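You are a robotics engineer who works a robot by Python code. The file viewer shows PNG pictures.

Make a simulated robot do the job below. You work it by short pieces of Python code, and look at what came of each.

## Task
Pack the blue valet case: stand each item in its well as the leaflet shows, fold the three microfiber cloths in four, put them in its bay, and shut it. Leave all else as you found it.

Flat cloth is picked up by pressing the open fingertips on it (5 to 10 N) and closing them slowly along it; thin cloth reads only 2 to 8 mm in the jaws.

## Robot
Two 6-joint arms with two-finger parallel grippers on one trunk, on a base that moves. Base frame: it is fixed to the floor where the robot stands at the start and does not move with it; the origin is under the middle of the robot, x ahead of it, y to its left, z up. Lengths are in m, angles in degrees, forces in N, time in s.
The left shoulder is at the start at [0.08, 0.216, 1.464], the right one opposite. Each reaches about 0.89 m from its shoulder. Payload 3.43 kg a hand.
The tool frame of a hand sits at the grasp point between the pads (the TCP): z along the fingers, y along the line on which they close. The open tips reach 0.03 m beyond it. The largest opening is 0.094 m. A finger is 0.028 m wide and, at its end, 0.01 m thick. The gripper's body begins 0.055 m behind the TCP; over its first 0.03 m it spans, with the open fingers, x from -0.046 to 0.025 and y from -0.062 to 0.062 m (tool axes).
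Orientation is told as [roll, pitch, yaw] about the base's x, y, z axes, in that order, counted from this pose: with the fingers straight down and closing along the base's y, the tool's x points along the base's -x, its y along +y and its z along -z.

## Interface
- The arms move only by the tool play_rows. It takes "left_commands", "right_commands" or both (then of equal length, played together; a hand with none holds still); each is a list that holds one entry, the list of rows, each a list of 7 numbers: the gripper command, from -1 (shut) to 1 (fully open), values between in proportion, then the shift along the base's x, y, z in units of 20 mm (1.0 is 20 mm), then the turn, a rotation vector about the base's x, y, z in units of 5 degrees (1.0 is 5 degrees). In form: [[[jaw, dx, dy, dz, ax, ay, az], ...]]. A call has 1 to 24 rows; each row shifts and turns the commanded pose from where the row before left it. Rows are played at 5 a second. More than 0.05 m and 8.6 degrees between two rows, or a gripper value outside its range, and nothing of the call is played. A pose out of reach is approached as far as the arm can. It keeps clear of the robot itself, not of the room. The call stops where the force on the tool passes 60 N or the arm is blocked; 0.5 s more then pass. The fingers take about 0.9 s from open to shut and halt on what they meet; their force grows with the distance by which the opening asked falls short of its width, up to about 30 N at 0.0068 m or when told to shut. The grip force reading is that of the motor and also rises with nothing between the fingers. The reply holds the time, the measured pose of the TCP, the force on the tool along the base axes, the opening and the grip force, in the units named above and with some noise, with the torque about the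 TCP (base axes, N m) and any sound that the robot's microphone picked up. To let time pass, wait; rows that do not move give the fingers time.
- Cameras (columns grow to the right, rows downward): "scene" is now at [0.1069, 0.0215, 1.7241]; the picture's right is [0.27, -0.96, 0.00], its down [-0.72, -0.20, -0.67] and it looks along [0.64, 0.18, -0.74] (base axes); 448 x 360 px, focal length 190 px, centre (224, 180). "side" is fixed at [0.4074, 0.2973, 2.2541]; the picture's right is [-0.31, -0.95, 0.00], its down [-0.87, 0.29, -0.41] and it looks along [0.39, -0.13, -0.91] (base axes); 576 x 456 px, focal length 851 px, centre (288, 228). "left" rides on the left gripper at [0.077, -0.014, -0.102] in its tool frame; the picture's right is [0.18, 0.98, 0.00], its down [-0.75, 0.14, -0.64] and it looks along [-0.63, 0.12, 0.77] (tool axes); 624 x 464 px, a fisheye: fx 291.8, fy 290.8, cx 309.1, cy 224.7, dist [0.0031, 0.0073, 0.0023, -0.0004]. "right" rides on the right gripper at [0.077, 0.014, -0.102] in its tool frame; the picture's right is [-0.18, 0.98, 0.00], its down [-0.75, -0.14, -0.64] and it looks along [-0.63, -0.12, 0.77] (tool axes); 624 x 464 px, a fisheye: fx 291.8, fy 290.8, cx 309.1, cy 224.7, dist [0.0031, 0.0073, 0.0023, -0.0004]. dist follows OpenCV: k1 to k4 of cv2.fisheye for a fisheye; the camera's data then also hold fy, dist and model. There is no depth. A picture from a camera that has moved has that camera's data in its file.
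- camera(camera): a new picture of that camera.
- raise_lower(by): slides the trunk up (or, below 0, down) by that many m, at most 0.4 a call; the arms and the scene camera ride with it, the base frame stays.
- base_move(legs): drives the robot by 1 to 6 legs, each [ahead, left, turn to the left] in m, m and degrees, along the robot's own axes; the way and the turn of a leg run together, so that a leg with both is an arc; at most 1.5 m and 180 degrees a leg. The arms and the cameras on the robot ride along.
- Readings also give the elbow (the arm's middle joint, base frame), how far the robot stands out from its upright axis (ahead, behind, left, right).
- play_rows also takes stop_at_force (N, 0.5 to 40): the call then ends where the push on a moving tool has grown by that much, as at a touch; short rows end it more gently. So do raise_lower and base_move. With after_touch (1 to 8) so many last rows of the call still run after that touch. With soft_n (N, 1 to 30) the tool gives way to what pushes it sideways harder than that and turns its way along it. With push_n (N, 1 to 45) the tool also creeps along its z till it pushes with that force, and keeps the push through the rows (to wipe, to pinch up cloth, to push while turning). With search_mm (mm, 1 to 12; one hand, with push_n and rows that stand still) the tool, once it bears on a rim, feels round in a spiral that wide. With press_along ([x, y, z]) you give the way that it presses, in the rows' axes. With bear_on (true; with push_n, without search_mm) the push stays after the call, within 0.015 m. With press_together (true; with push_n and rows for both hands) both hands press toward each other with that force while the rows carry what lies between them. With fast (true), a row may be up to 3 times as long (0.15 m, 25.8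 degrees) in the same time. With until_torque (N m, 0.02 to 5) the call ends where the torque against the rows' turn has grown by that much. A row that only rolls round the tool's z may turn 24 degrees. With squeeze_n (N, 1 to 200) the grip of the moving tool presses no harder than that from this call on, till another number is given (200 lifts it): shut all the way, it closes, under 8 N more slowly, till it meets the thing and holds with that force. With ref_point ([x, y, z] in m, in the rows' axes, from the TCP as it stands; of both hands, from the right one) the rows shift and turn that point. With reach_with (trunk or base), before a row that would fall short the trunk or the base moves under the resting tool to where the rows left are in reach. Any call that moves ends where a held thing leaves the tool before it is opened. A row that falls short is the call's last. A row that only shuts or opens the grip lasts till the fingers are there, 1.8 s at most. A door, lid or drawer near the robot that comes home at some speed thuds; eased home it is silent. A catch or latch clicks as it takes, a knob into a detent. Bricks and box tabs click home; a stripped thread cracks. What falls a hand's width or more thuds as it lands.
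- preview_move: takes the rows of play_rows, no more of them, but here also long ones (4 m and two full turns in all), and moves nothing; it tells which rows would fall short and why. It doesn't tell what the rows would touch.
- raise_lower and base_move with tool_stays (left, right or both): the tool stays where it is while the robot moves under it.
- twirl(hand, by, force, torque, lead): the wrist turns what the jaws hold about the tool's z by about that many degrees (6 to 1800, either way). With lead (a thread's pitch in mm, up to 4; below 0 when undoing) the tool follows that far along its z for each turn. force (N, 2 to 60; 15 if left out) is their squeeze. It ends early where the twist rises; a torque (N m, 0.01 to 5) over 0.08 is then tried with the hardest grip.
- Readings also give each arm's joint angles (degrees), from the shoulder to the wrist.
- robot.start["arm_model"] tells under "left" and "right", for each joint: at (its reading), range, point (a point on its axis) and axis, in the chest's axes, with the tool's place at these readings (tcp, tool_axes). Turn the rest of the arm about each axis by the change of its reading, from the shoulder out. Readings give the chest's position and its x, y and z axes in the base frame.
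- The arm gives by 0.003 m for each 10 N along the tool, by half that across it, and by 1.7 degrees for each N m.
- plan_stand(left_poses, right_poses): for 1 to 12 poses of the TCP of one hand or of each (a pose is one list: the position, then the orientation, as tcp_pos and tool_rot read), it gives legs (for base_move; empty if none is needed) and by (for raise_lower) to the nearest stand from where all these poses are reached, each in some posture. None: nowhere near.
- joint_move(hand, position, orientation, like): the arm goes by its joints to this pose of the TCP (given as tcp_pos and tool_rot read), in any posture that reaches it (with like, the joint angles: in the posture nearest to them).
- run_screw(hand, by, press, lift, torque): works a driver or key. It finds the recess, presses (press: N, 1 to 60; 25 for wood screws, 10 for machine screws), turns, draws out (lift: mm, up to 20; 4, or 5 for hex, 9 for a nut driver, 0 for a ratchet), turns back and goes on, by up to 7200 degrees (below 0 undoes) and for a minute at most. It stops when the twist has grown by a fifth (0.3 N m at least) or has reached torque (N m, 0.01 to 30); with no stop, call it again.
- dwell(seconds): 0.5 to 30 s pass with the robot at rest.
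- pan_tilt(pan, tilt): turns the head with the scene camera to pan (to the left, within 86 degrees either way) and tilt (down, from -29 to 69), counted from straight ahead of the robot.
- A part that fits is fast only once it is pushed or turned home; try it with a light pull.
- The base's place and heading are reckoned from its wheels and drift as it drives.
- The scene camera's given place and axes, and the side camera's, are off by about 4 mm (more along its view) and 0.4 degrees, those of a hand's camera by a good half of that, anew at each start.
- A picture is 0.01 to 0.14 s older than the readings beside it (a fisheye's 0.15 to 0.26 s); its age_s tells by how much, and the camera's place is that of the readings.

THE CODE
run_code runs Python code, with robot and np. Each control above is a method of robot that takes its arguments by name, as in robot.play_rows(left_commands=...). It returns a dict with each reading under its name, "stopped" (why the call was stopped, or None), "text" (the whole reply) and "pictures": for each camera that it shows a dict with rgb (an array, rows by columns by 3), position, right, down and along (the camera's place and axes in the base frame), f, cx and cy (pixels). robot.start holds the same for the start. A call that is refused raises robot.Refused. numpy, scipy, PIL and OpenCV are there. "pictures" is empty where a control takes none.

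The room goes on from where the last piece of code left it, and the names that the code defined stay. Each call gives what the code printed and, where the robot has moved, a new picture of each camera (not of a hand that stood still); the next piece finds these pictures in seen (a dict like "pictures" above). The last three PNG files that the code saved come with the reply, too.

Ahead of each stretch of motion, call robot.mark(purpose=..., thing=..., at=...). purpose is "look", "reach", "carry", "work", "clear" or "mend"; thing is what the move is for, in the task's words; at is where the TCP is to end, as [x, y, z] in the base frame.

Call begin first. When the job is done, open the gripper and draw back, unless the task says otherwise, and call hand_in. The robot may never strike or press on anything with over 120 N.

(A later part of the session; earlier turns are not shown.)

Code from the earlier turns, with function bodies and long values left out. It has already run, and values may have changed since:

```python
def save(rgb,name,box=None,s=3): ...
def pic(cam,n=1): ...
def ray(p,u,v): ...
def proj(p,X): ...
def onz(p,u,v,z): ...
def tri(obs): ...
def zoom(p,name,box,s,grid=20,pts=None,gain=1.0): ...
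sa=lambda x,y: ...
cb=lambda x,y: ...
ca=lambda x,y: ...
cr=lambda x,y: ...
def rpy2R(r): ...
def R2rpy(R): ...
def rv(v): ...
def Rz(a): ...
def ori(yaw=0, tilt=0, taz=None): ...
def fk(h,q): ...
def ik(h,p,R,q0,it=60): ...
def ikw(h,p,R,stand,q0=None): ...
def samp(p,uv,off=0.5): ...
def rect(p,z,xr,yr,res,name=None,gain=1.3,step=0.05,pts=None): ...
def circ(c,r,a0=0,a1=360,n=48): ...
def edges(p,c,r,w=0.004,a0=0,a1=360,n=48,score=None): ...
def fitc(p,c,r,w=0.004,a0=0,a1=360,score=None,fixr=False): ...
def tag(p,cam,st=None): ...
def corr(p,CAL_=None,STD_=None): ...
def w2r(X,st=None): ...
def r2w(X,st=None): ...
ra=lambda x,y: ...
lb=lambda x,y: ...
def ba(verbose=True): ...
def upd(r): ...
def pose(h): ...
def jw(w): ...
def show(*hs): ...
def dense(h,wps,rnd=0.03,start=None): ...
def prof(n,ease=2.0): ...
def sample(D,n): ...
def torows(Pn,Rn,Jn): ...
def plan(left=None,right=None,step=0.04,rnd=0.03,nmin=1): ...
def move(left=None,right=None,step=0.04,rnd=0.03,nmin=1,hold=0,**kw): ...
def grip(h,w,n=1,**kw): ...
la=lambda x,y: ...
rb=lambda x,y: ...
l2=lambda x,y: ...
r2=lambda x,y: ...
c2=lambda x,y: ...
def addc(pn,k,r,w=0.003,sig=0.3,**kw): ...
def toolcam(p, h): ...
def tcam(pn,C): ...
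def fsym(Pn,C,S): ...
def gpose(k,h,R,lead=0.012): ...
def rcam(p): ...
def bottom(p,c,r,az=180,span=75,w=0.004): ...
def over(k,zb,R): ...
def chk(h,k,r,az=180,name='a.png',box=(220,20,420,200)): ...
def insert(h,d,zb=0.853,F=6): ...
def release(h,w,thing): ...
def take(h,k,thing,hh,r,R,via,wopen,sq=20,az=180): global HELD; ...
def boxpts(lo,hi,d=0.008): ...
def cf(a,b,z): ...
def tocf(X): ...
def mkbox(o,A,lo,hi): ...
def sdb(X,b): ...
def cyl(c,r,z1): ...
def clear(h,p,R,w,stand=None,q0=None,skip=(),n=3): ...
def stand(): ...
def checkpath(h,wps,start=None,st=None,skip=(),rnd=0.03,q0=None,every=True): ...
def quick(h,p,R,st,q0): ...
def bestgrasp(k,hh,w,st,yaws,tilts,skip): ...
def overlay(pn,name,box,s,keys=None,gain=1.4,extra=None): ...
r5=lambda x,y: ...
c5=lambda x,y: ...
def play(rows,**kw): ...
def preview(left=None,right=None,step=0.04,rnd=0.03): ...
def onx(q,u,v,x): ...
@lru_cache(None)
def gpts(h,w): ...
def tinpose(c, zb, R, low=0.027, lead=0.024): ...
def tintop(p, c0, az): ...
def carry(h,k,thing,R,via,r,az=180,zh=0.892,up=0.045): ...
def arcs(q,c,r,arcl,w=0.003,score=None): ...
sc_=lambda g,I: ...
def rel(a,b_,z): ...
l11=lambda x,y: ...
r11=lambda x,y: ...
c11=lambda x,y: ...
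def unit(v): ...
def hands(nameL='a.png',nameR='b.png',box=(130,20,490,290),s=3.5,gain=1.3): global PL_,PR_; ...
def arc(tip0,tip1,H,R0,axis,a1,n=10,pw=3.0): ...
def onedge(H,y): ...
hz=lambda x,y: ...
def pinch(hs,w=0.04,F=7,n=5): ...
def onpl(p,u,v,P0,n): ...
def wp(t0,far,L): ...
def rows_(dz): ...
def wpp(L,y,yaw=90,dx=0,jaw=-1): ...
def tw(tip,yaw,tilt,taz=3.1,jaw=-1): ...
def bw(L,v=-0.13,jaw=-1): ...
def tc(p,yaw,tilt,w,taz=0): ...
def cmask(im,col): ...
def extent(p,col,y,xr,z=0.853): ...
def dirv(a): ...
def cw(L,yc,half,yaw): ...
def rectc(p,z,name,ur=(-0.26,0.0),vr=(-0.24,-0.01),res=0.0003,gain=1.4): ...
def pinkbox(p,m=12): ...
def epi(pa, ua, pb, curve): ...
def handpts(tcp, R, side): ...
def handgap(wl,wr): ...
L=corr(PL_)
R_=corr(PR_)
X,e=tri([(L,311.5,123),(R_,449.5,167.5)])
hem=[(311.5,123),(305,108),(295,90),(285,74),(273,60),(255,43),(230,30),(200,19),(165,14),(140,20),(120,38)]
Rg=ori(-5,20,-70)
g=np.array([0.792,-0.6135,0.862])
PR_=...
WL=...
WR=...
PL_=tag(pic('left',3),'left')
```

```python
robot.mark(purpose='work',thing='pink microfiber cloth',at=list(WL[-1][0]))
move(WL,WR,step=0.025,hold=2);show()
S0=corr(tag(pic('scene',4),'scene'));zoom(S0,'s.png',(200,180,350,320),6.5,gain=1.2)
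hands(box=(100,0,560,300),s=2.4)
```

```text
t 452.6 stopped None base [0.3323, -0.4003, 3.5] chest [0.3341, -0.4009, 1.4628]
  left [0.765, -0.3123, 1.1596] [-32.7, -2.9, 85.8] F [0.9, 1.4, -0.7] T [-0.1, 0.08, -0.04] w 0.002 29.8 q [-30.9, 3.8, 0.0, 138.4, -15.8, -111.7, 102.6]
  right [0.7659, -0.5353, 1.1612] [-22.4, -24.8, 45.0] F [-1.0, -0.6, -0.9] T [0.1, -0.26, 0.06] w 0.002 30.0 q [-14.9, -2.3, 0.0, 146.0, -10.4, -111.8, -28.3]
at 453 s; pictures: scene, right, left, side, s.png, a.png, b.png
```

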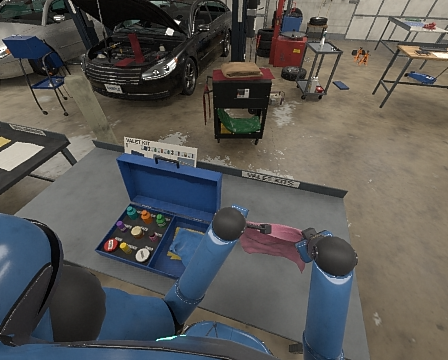

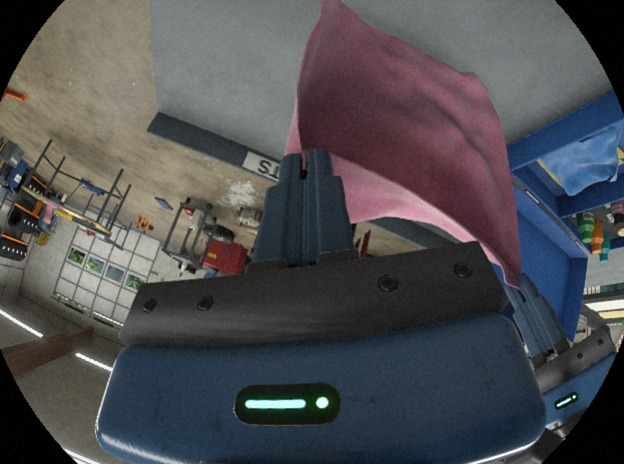

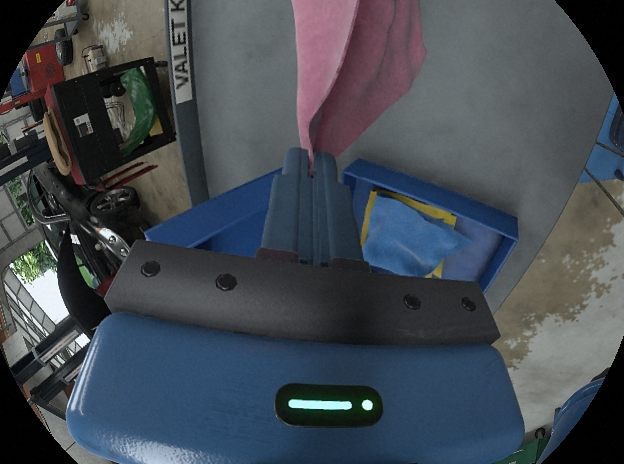

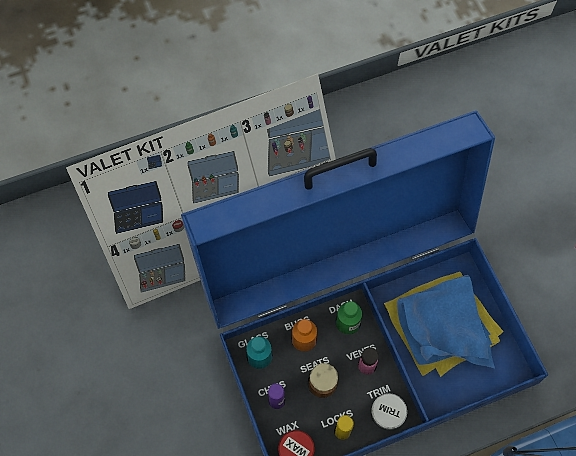

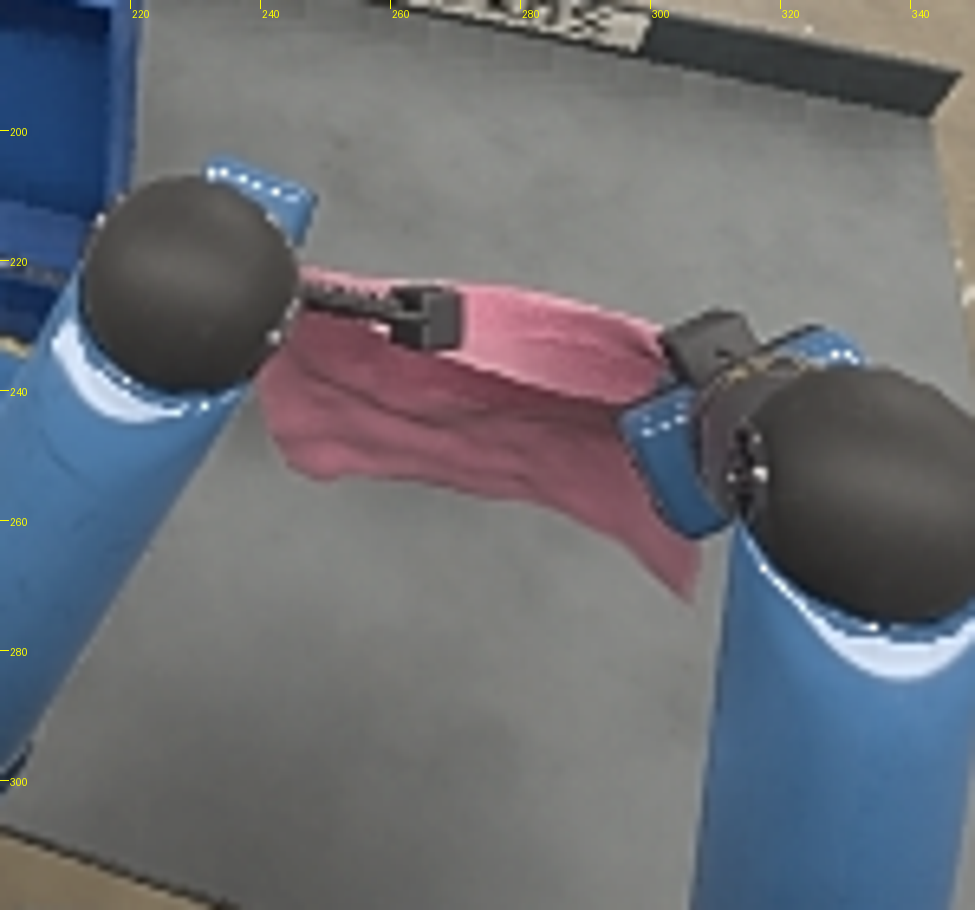

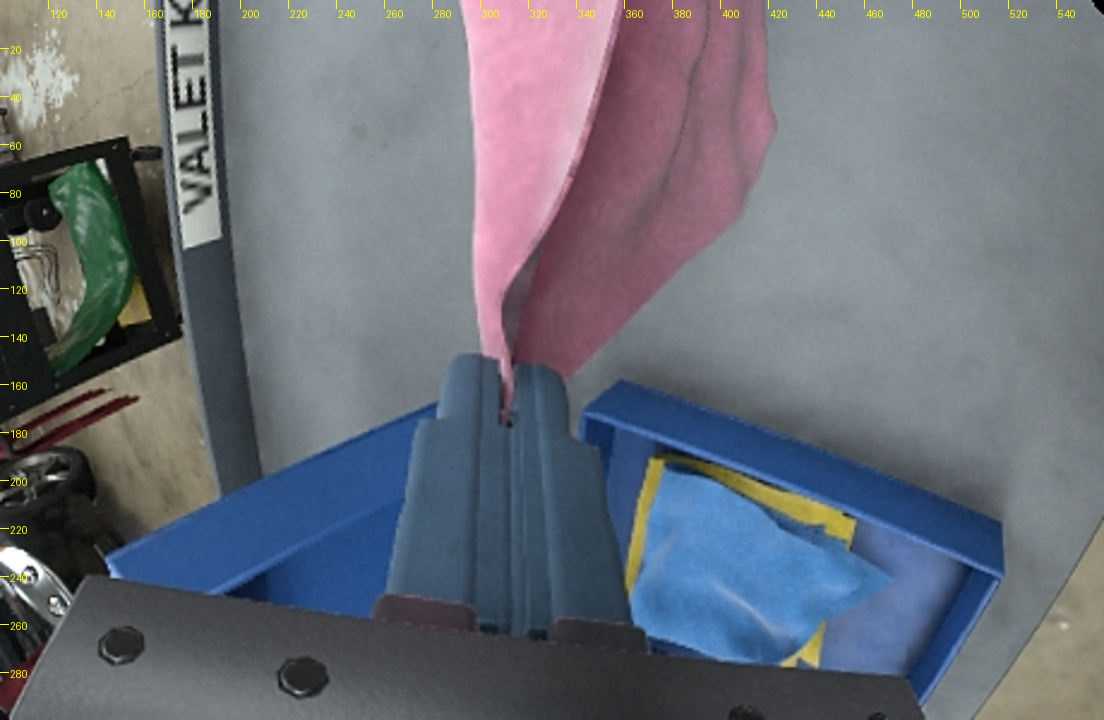

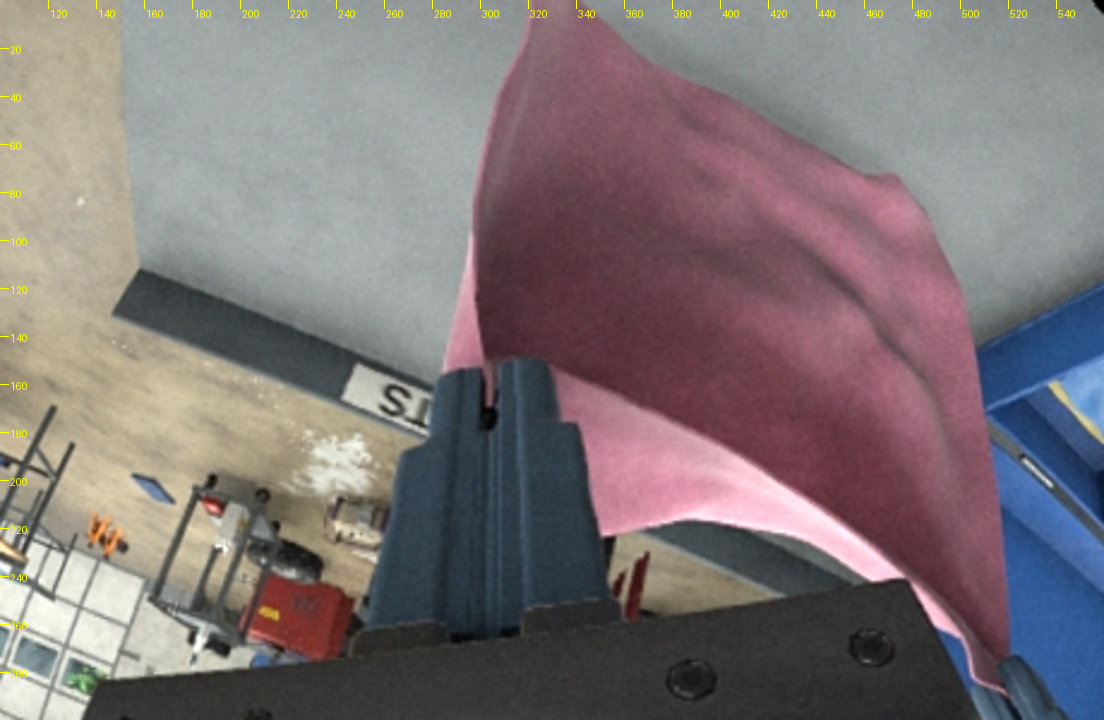

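```python
PL_=tag(pic('left',5),'left');PR_=tag(pic('right',5),'right');L=corr(PL_);R_=corr(PR_)
S0=corr(tag(pic('scene',12),'scene'));D0=corr(tag(pic('side',4),'side'))
zoom(PL_,'a.png',(320,0,450,170),6,gain=1.7);zoom(PR_,'b.png',(400,40,540,200),6.5,gain=1.5);zoom(S0,'s.png',(230,215,315,280),12,gain=1.3)
for nm,obs in (('bump',[(L,423.5,52),(R_,470,72),(S0,248,254)]),('k',[(L,408,91),(R_,488,89),(S0,243,250)]),('br',[(R_,331,-8),(S0,306,272.5)])):
    X,e=tri(obs);print(nm,X.round(3),e)
print(cmask(D0['rgb'][150:350,520:],'pink').sum())
```

```text
bump [ 0.789 -0.372  0.877] [array([-1. ,  2.4]), array([ 1.8, -1.9]), array([ 0.9, -0.5])]
k [ 0.793 -0.334  0.883] [array([ 3.8, -8.3]), array([-0.2,  2.6]), array([-2.1, -0.6])]
br [ 0.728 -0.571  1.041] [array([ 7.6, -7.3]), array([ 0.8, -1.8])]
0
at 455 s; pictures: a.png, b.png, s.png
```

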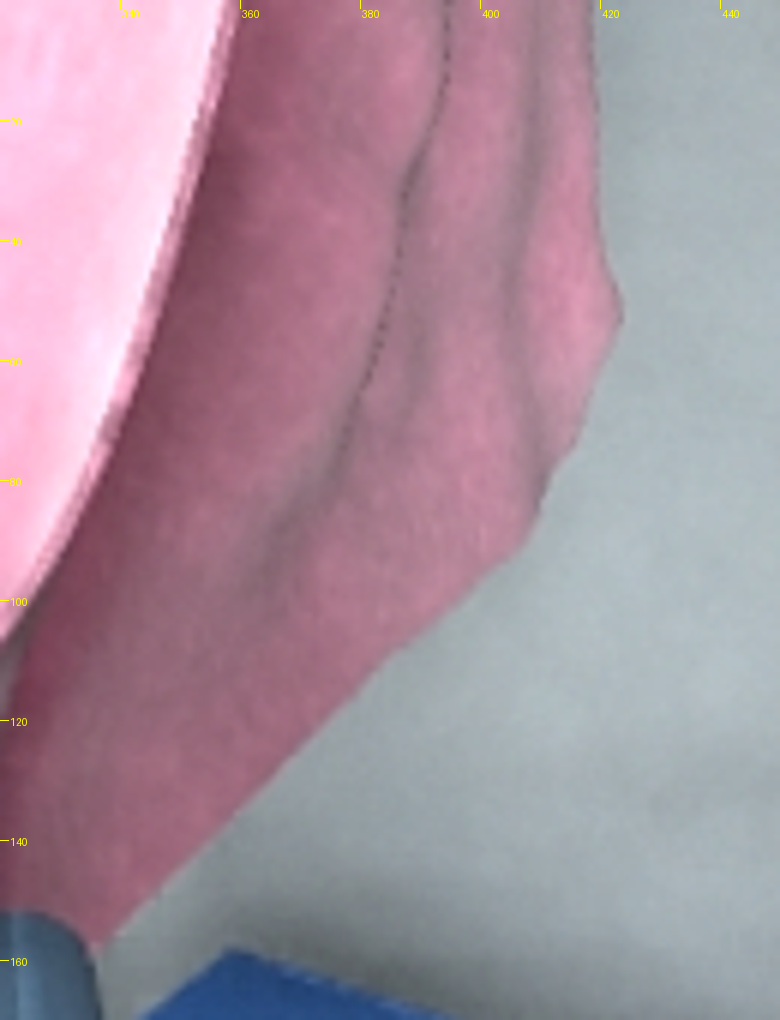

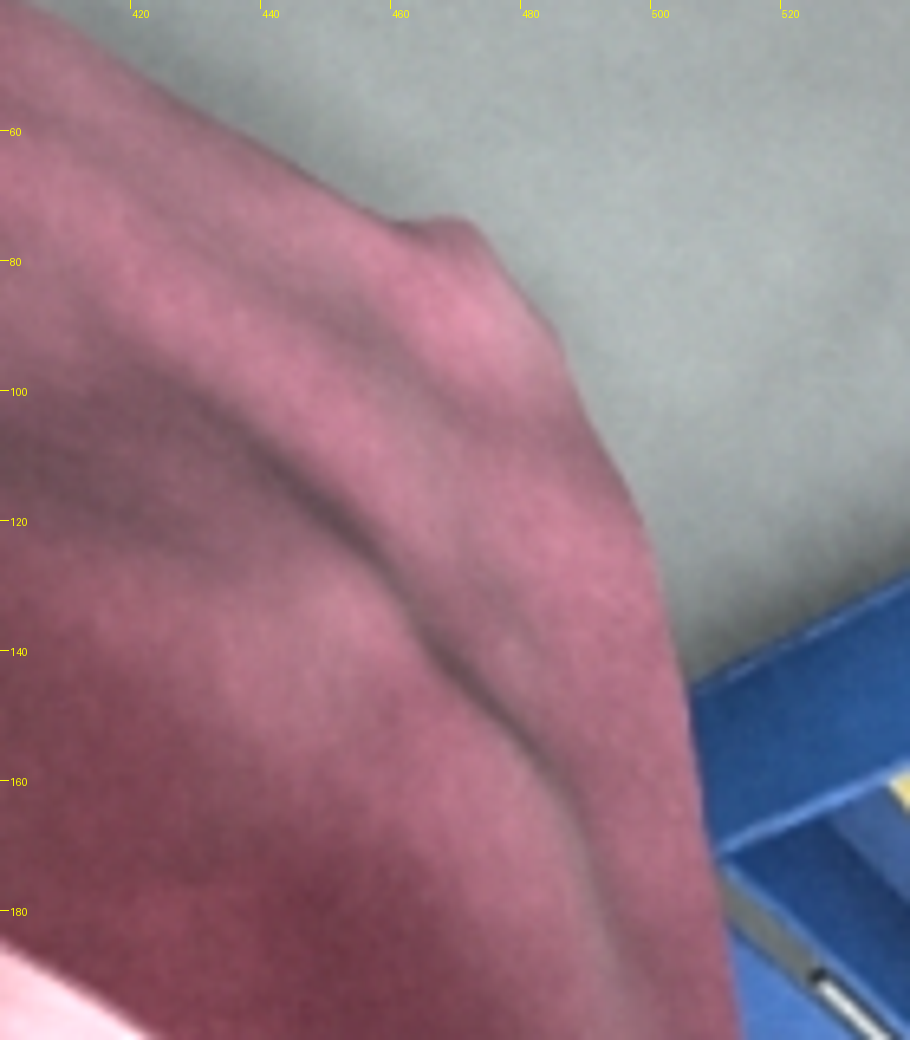

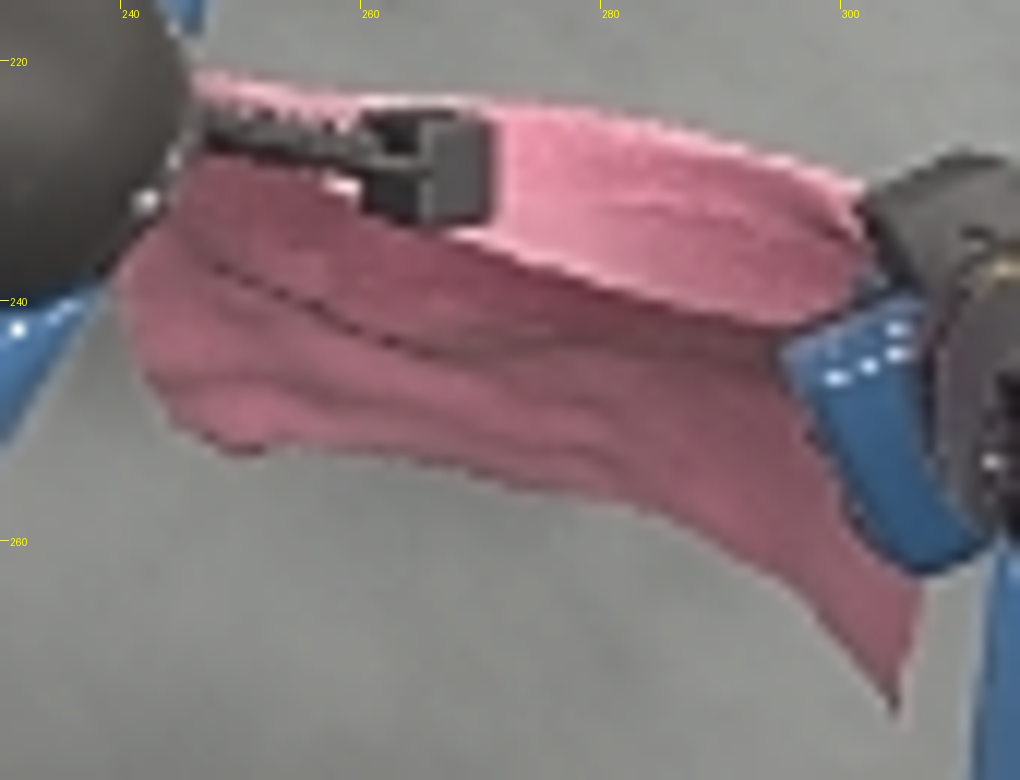

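```python
def epi2(pa,ua,pb,curve,t0=0.08,t1=0.5):
    d=ray(pa,*ua);ts=np.arange(t0,t1,0.0005);X=pa['position']+ts[:,None]*d;uv=proj(pb,X)
    c=np.array(curve,float);cc=np.concatenate([np.linspace(c[i],c[i+1],60) for i in range(len(c)-1)])
    dd=np.linalg.norm(uv[:,None]-cc[None],axis=2).min(1);i=dd.argmin();return X[i].round(3),dd[i].round(1)
Rout=[(520,270),(518,240),(514,197),(508,165),(503,142),(498,120),(490,105),(485,91),(476,79),(470,73),(461,74),(440,62),(405,42),(370,27),(345,5)]
for u in ((336,157),(355,139),(375,118),(392,103),(408,90),(415,75),(423.5,52),(420,36),(418,5)): print(u,epi2(L,u,R_,Rout))
for z in (0.86,0.88,0.9): print(z,onz(S0,304.5,274.5,z).round(3),onz(S0,296,265,z).round(3),onz(S0,282,257,z).round(3),onz(S0,262,253,z).round(3))
print(proj(D0,np.array([[0.8,-0.31,0.95],[0.8,-0.33,0.92],[0.8,-0.35,0.89],[0.84,-0.33,0.89]])))
zoom(D0,'d.png',(516,150,576,300),6,gain=1.6)
```

```text
(336, 157) (array([ 0.787, -0.302,  1.084]), np.float64(0.1))
(355, 139) (array([ 0.787, -0.307,  1.056]), np.float64(0.1))
(375, 118) (array([ 0.783, -0.32 ,  1.03 ]), np.float64(0.1))
(392, 103) (array([ 0.787, -0.323,  0.974]), np.float64(0.0))
(408, 90) (array([ 0.781, -0.334,  0.944]), np.float64(1.7))
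(415, 75) (array([ 0.772, -0.355,  0.969]), np.float64(0.0))
(423.5, 52) (array([ 0.783, -0.377,  0.904]), np.float64(0.0))
(420, 36) (array([ 0.789, -0.394,  0.907]), np.float64(0.1))
(418, 5) (array([ 0.799, -0.429,  0.905]), np.float64(0.2))
0.86 [ 0.787 -0.615  0.86 ] [ 0.814 -0.578  0.86 ] [ 0.829 -0.516  0.86 ] [ 0.818 -0.428  0.86 ]
0.88 [ 0.778 -0.61   0.88 ] [ 0.806 -0.573  0.88 ] [ 0.82  -0.513  0.88 ] [ 0.809 -0.426  0.88 ]
0.9 [ 0.77  -0.604  0.9  ] [ 0.797 -0.569  0.9  ] [ 0.811 -0.509  0.9  ] [ 0.8   -0.425  0.9  ]
[[558.6173 235.4723]
 [564.1505 239.076 ]
 [569.4601 242.534 ]
 [549.0857 225.933 ]]
at 455 s; pictures: d.png
```

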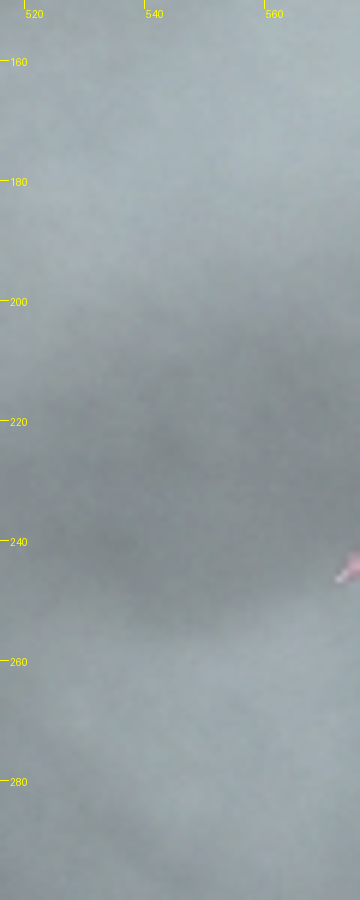

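```python
for a_,b_ in (((408,90),(498,120)),((415,75),(485,91)),((423.5,52),(470,73)),((408,90),(490,105))):
    X,e=tri([(L,*a_),(D0,572,247),(R_,*b_)]);print(a_,X.round(3),e)
Lout=[(336,157),(355,139),(375,118),(392,103),(408,90),(411,80),(415,75),(423.5,52),(420,36),(418,5)]
d=ray(D0,572,247);ts=np.arange(1.3,1.7,0.01);X=D0['position']+ts[:,None]*d
for x in X:
    if 0.85<x[2]<1.0: print(x.round(3),proj(L,x).round(0),proj(R_,x).round(0),proj(S0,x).round(1))
```

```text
(408, 90) [ 0.783 -0.331  0.937] [array([0., 2.]), array([ 0.1, -2.9]), array([ 1.8, -2.7])]
(415, 75) [ 0.789 -0.347  0.897] [array([-0.5, -0.6]), array([-0. ,  0.3]), array([0.4, 0.1])]
(423.5, 52) [ 0.795 -0.367  0.865] [array([-5.1,  4.5]), array([3.3, 0.4]), array([-0.5, -3.2])]
(408, 90) [ 0.787 -0.335  0.917] [array([ 1.6, -4.6]), array([-2.1, -1.4]), array([3.5, 1.1])]
[ 0.761 -0.301  0.995] [406. 137.] [533. 162.] [232.6 242.5]
[ 0.764 -0.305  0.986] [407. 130.] [528. 154.] [233.7 243.2]
[ 0.766 -0.309  0.978] [408. 123.] [524. 147.] [234.8 243.9]
[ 0.769 -0.313  0.969] [409. 117.] [520. 141.] [235.9 244.6]
[ 0.771 -0.317  0.96 ] [410. 111.] [515. 134.] [236.9 245.3]
[ 0.774 -0.321  0.951] [410. 105.] [511. 127.] [237.9 245.9]
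[ 0.776 -0.326  0.943] [411.  99.] [507. 121.] [238.9 246.6]
[ 0.779 -0.33   0.934] [412.  94.] [503. 115.] [239.9 247.2]
[ 0.781 -0.334  0.925] [412.  89.] [498. 109.] [240.9 247.9]
[ 0.784 -0.338  0.916] [413.  84.] [494. 103.] [241.8 248.5]
[ 0.786 -0.342  0.907] [414.  79.] [490.  98.] [242.8 249.1]
[ 0.788 -0.346  0.899] [414.  75.] [486.  92.] [243.7 249.7]
[ 0.791 -0.35   0.89 ] [415.  71.] [482.  87.] [244.6 250.3]
[ 0.793 -0.355  0.881] [415.  67.] [478.  82.] [245.5 250.9]
[ 0.796 -0.359  0.872] [415.  63.] [474.  77.] [246.3 251.4]
[ 0.798 -0.363  0.864] [416.  59.] [470.  72.] [247.2 252. ]
[ 0.801 -0.367  0.855] [416.  56.] [466.  68.] [248.  252.5]
at 455 s; pictures: none, as the robot has not moved
```

```python
Sout=[(243.7,250),(247,252.5),(250,253),(255,252),(262,252.7),(270,254.5),(276,256),(282,257),(288,260),(296,264.5),(300,269),(304.5,274.5)]
for u in ((470,73),(461,74),(440,62),(420,51),(405,42),(385,34),(370,25),(355,12),(345,2)): print(u,epi2(R_,u,S0,Sout,0.2,0.42))
Sr=[(304.5,274.5),(306,269),(307,264)]
for u in ((320,2),(318,15),(310,30),(303,55)): print(u,epi2(R_,u,S0,Sr,0.1,0.42))
zoom(PR_,'b.png',(270,0,420,170),6,gain=1.5)
```

```text
(470, 73) (array([ 0.788, -0.378,  0.889]), np.float64(0.0))
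(461, 74) (array([ 0.791, -0.394,  0.906]), np.float64(0.0))
(440, 62) (array([ 0.801, -0.42 ,  0.899]), np.float64(0.0))
(420, 51) (array([ 0.797, -0.456,  0.917]), np.float64(0.0))
(405, 42) (array([ 0.796, -0.477,  0.924]), np.float64(0.0))
(385, 34) (array([ 0.795, -0.503,  0.938]), np.float64(0.2))
(370, 25) (array([ 0.785, -0.525,  0.959]), np.float64(1.0))
(355, 12) (array([ 0.81 , -0.536,  0.902]), np.float64(1.0))
(345, 2) (array([ 0.838, -0.546,  0.838]), np.float64(0.6))
(320, 2) (array([ 0.754, -0.575,  1.026]), np.float64(0.0))
(318, 15) (array([ 0.753, -0.572,  1.044]), np.float64(0.8))
(310, 30) (array([ 0.752, -0.572,  1.065]), np.float64(3.6))
(303, 55) (array([ 0.744, -0.569,  1.098]), np.float64(6.6))
at 455 s; pictures: b.png
```

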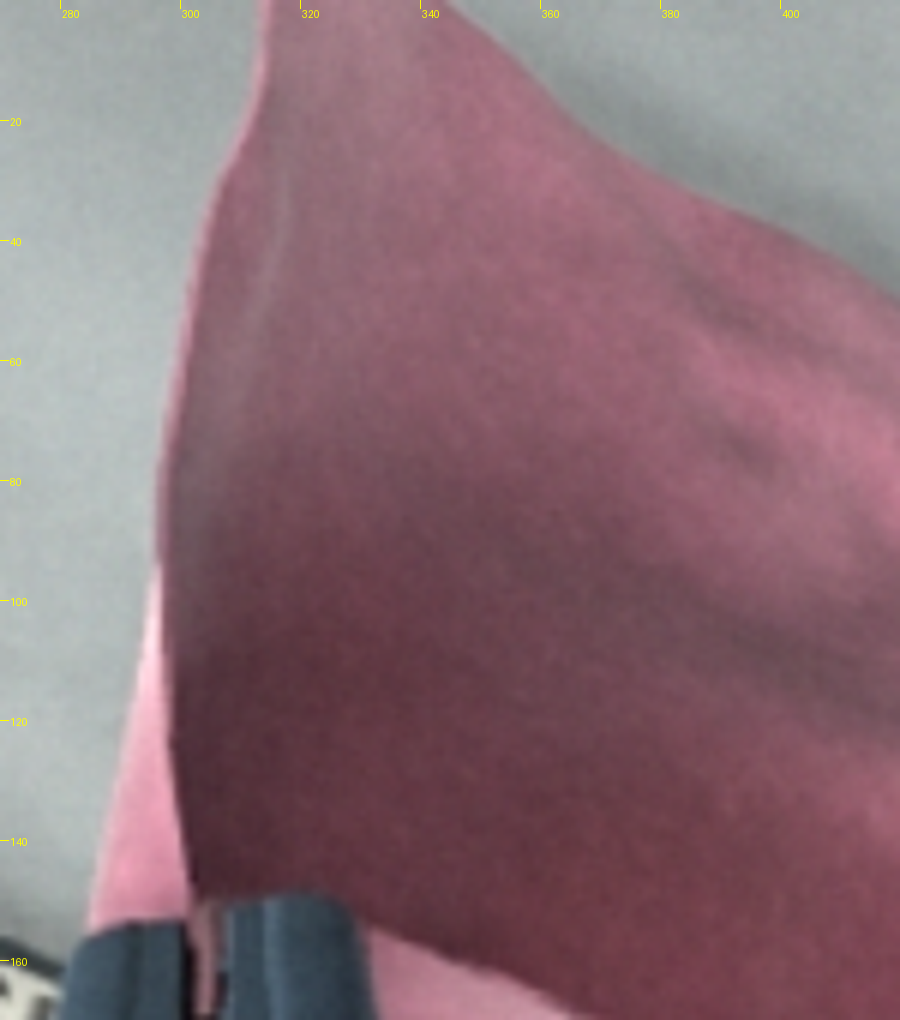

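```python
WL=[tw((x,-0.307,z),83,t,0) for x,z,t in ((0.757,1.116,32),(0.753,1.10,31),(0.797,1.069,27),(0.847,1.033,22),(0.89,0.999,19),(0.925,0.985,19))]
WR=[tw((x,y,z),40,t,az) for x,y,z,t,az in ((0.76,-0.538,1.087,31,5),(0.755,-0.54,1.064,29,10),(0.797,-0.541,1.033,26,20),(0.847,-0.541,0.999,24,32),(0.89,-0.541,0.967,23,45),(0.925,-0.541,0.955,24,50))]
print([round(float(handgap(a,b)),3) for a,b in zip(WL,WR)])
checkpath('left',WL,skip=('table',))
if preview(WL,WR,step=0.015,rnd=0.015):
    robot.mark(purpose='work',thing='pink microfiber cloth',at=list(WL[-1][0]))
    move(WL,WR,step=0.015,rnd=0.015);show()
    S0=corr(tag(pic('scene',6),'scene'));rect(S0,0.855,(0.66,1.1),(-0.7,-0.15),0.0006,'s.png',gain=1.2)
    PL_=tag(pic('left',2),'left');PR_=tag(pic('right',2),'right')
    rect(corr(PR_),0.855,(0.66,1.1),(-0.7,-0.15),0.0006,'b.png',gain=1.2)
    D0=corr(tag(pic('side',4),'side'));zoom(D0,'d.png',(500,150,576,285),7,gain=1.5)
```

```text
[0.067, 0.075, 0.085, 0.094, 0.101, 0.104]
n 12 max ik err 0.0002 end q [-19.  19.   0.  91.  -5. -92.  98.] max|q6| 112.0 max dq 6.0
   ((0.07, 'body', 'lid'), 11, array([ 0.908, -0.307,  1.016]), array([-19.,  18.,   0.,  93.,  -5., -93.,  98.]), np.float64(0.0))
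   ((0.119, 'fing', 'lid'), 6, array([ 0.808, -0.307,  1.079]), array([ -25.,    5.,    0.,  122.,   -9., -103.,  100.]), np.float64(0.0))
every row is in reach
t 459.3 stopped None base [0.3323, -0.4003, 3.5] chest [0.3341, -0.4007, 1.4628]
  left [0.9155, -0.3069, 1.013] [-19.0, -2.0, 83.4] F [0.9, -2.6, -0.6] T [0.02, 0.12, 0.02] w 0.002 30.4 q [-19.0, 19.1, 0.0, 91.0, -4.8, -91.6, 97.8]
  right [0.9168, -0.5509, 0.9824] [4.1, -23.7, 39.2] F [-1.1, 0.5, 0.6] T [0.16, -0.21, -0.03] w 0.0022 29.4 q [3.8, 13.5, 0.0, 92.3, 18.1, -89.8, -38.0]
at 459 s; pictures: scene, right, left, side, s.png, b.png, d.png
```

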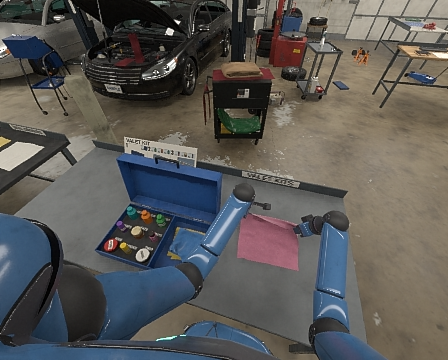

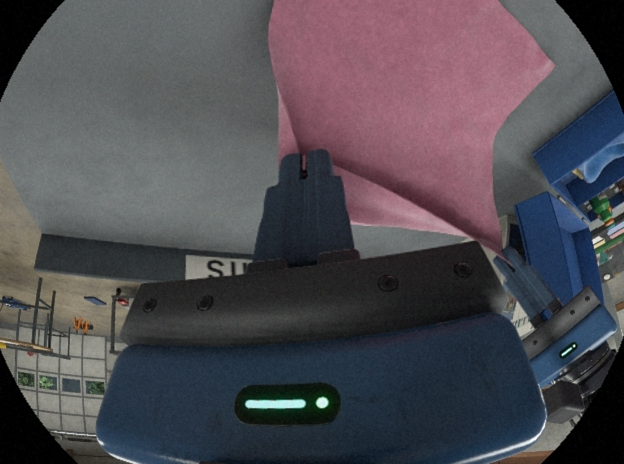

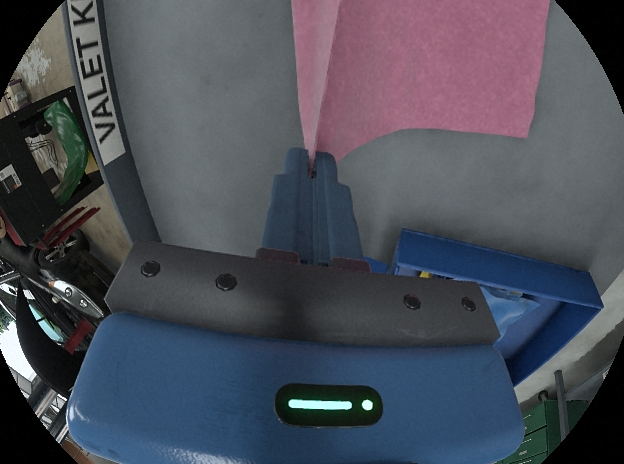

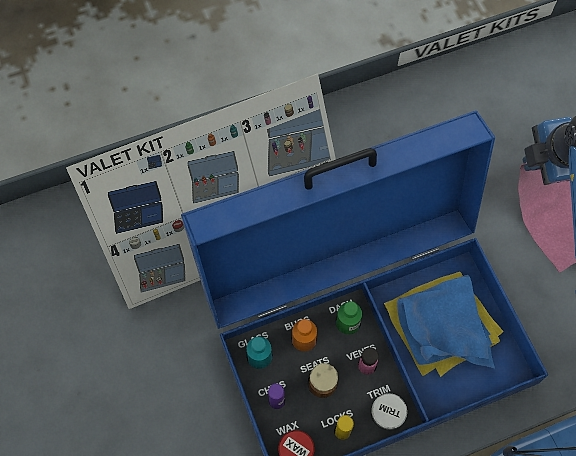

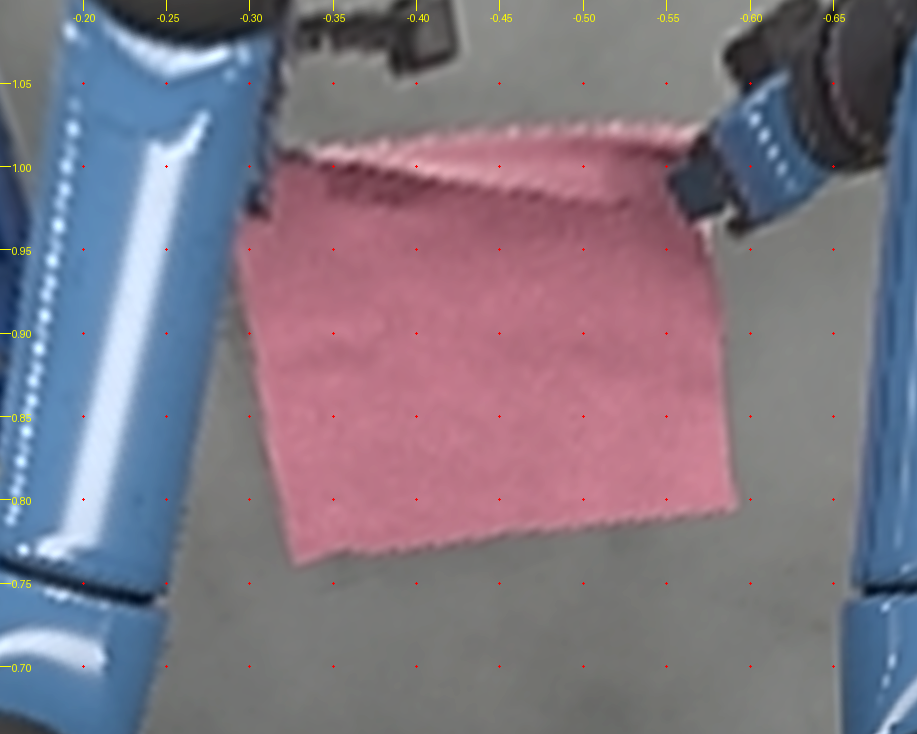

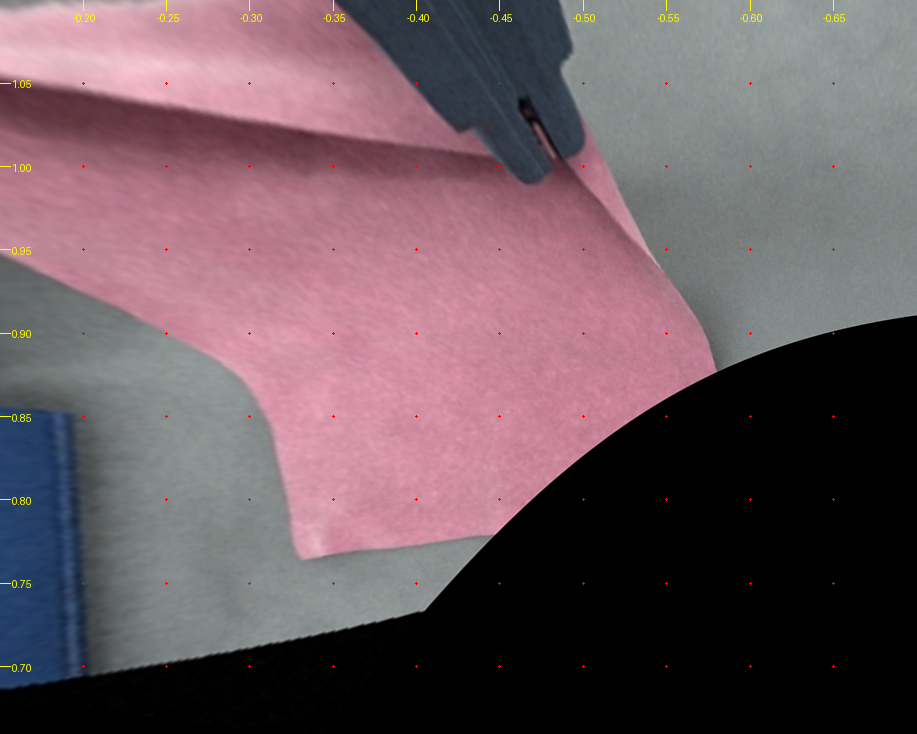

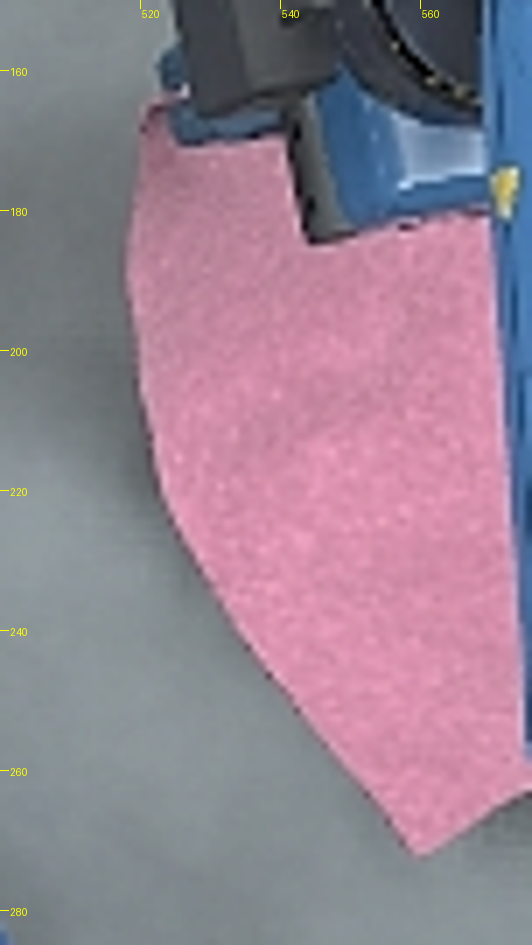

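```python
WL=[tw((x,y,z),yw,t,az) for x,y,z,yw,t,az in ((0.908,-0.313,0.958,82,21,-3),(0.866,-0.321,0.925,79,26,-8),(0.821,-0.329,0.892,76,31,-13),(0.786,-0.335,0.868,74,35,-16))]
WR=[tw((x,y,z),yw,t,az) for x,y,z,yw,t,az in ((0.917,-0.550,0.937,41,26,68),(0.886,-0.560,0.914,43,29,88),(0.851,-0.567,0.890,45,33,105),(0.821,-0.571,0.870,46,36,115))]
print([round(float(handgap(a,b)),3) for a,b in zip(WL,WR)],[round(float(np.linalg.norm(a[0]+.03*a[1][:,2]-b[0]-.03*b[1][:,2])),3) for a,b in zip(WL,WR)])
checkpath('left',WL);checkpath('right',WR)
preview(WL,WR,step=0.015,rnd=0.015)
print(handpts(*WL[-1][:2],1)[:-2,2].min(),handpts(*WR[-1][:2],-1)[:-2,2].min())
```

```text
[0.119, 0.146, 0.177, 0.194] [0.238, 0.24, 0.24, 0.239]
n 9 max ik err 0.0002 end q [-28. -11.   0. 101.  -6. -55. 101.] max|q6| 91.0 max dq 6.0
   ((0.009, 'fing', 'table'), 9, array([ 0.769, -0.33 ,  0.893]), array([-28., -11.,   0., 101.,  -6., -55., 101.]), np.float64(0.0002))
   ((0.069, 'body', 'lid'), 0, array([ 0.915, -0.307,  1.013]), array([-19.,  19.,   0.,  91.,  -5., -91.,  98.]), np.float64(0.0))
n 9 max ik err 0.0001 end q [  14.   18.    0.   66.   30. -105.  -54.] max|q6| 105.0 max dq 4.0
   ((0.008, 'fing', 'table'), 9, array([ 0.828, -0.587,  0.894]), array([  14.,   18.,    0.,   66.,   30., -105.,  -54.]), np.float64(0.0001))
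every row is in reach
0.9020661847107995 0.8994781816264588
at 459 s; pictures: scene, side
```

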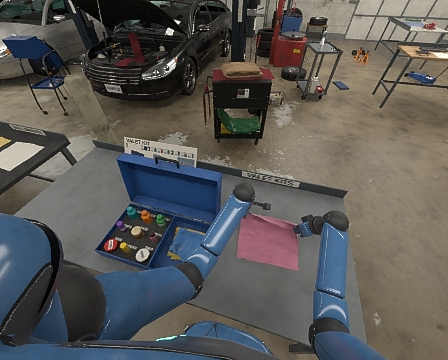

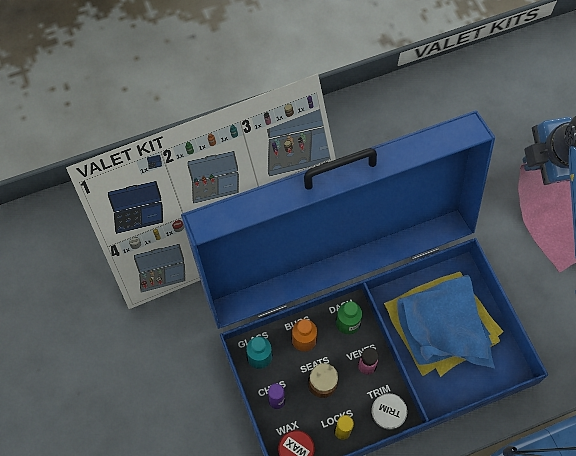

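```python
robot.mark(purpose='work',thing='pink microfiber cloth',at=list(WL[-1][0]))
move(WL,WR,step=0.013,rnd=0.015);show()
S0=corr(tag(pic('scene',8),'scene'));rect(S0,0.858,(0.68,1.0),(-0.68,-0.22),0.0004,'s.png',gain=1.2)
hands(box=(60,0,560,330),s=2)
```

```text
t 463.3 stopped None base [0.3324, -0.4003, 3.5] chest [0.3344, -0.4007, 1.4628]
  left [0.7702, -0.3308, 0.8928] [-34.8, -0.3, 74.0] F [2.8, -1.3, -0.9] T [0.14, 0.21, 0.09] w 0.002 29.9 q [-28.2, -11.4, 0.0, 101.0, -6.4, -55.4, 100.7]
  right [0.8289, -0.5865, 0.8941] [34.3, -12.1, 41.9] F [0.1, -0.5, 0.6] T [0.1, -0.24, -0.08] w 0.002 29.7 q [14.0, 18.3, 0.0, 65.6, 29.8, -104.7, -53.9]
at 463 s; pictures: scene, right, left, side, s.png, a.png, b.png
```

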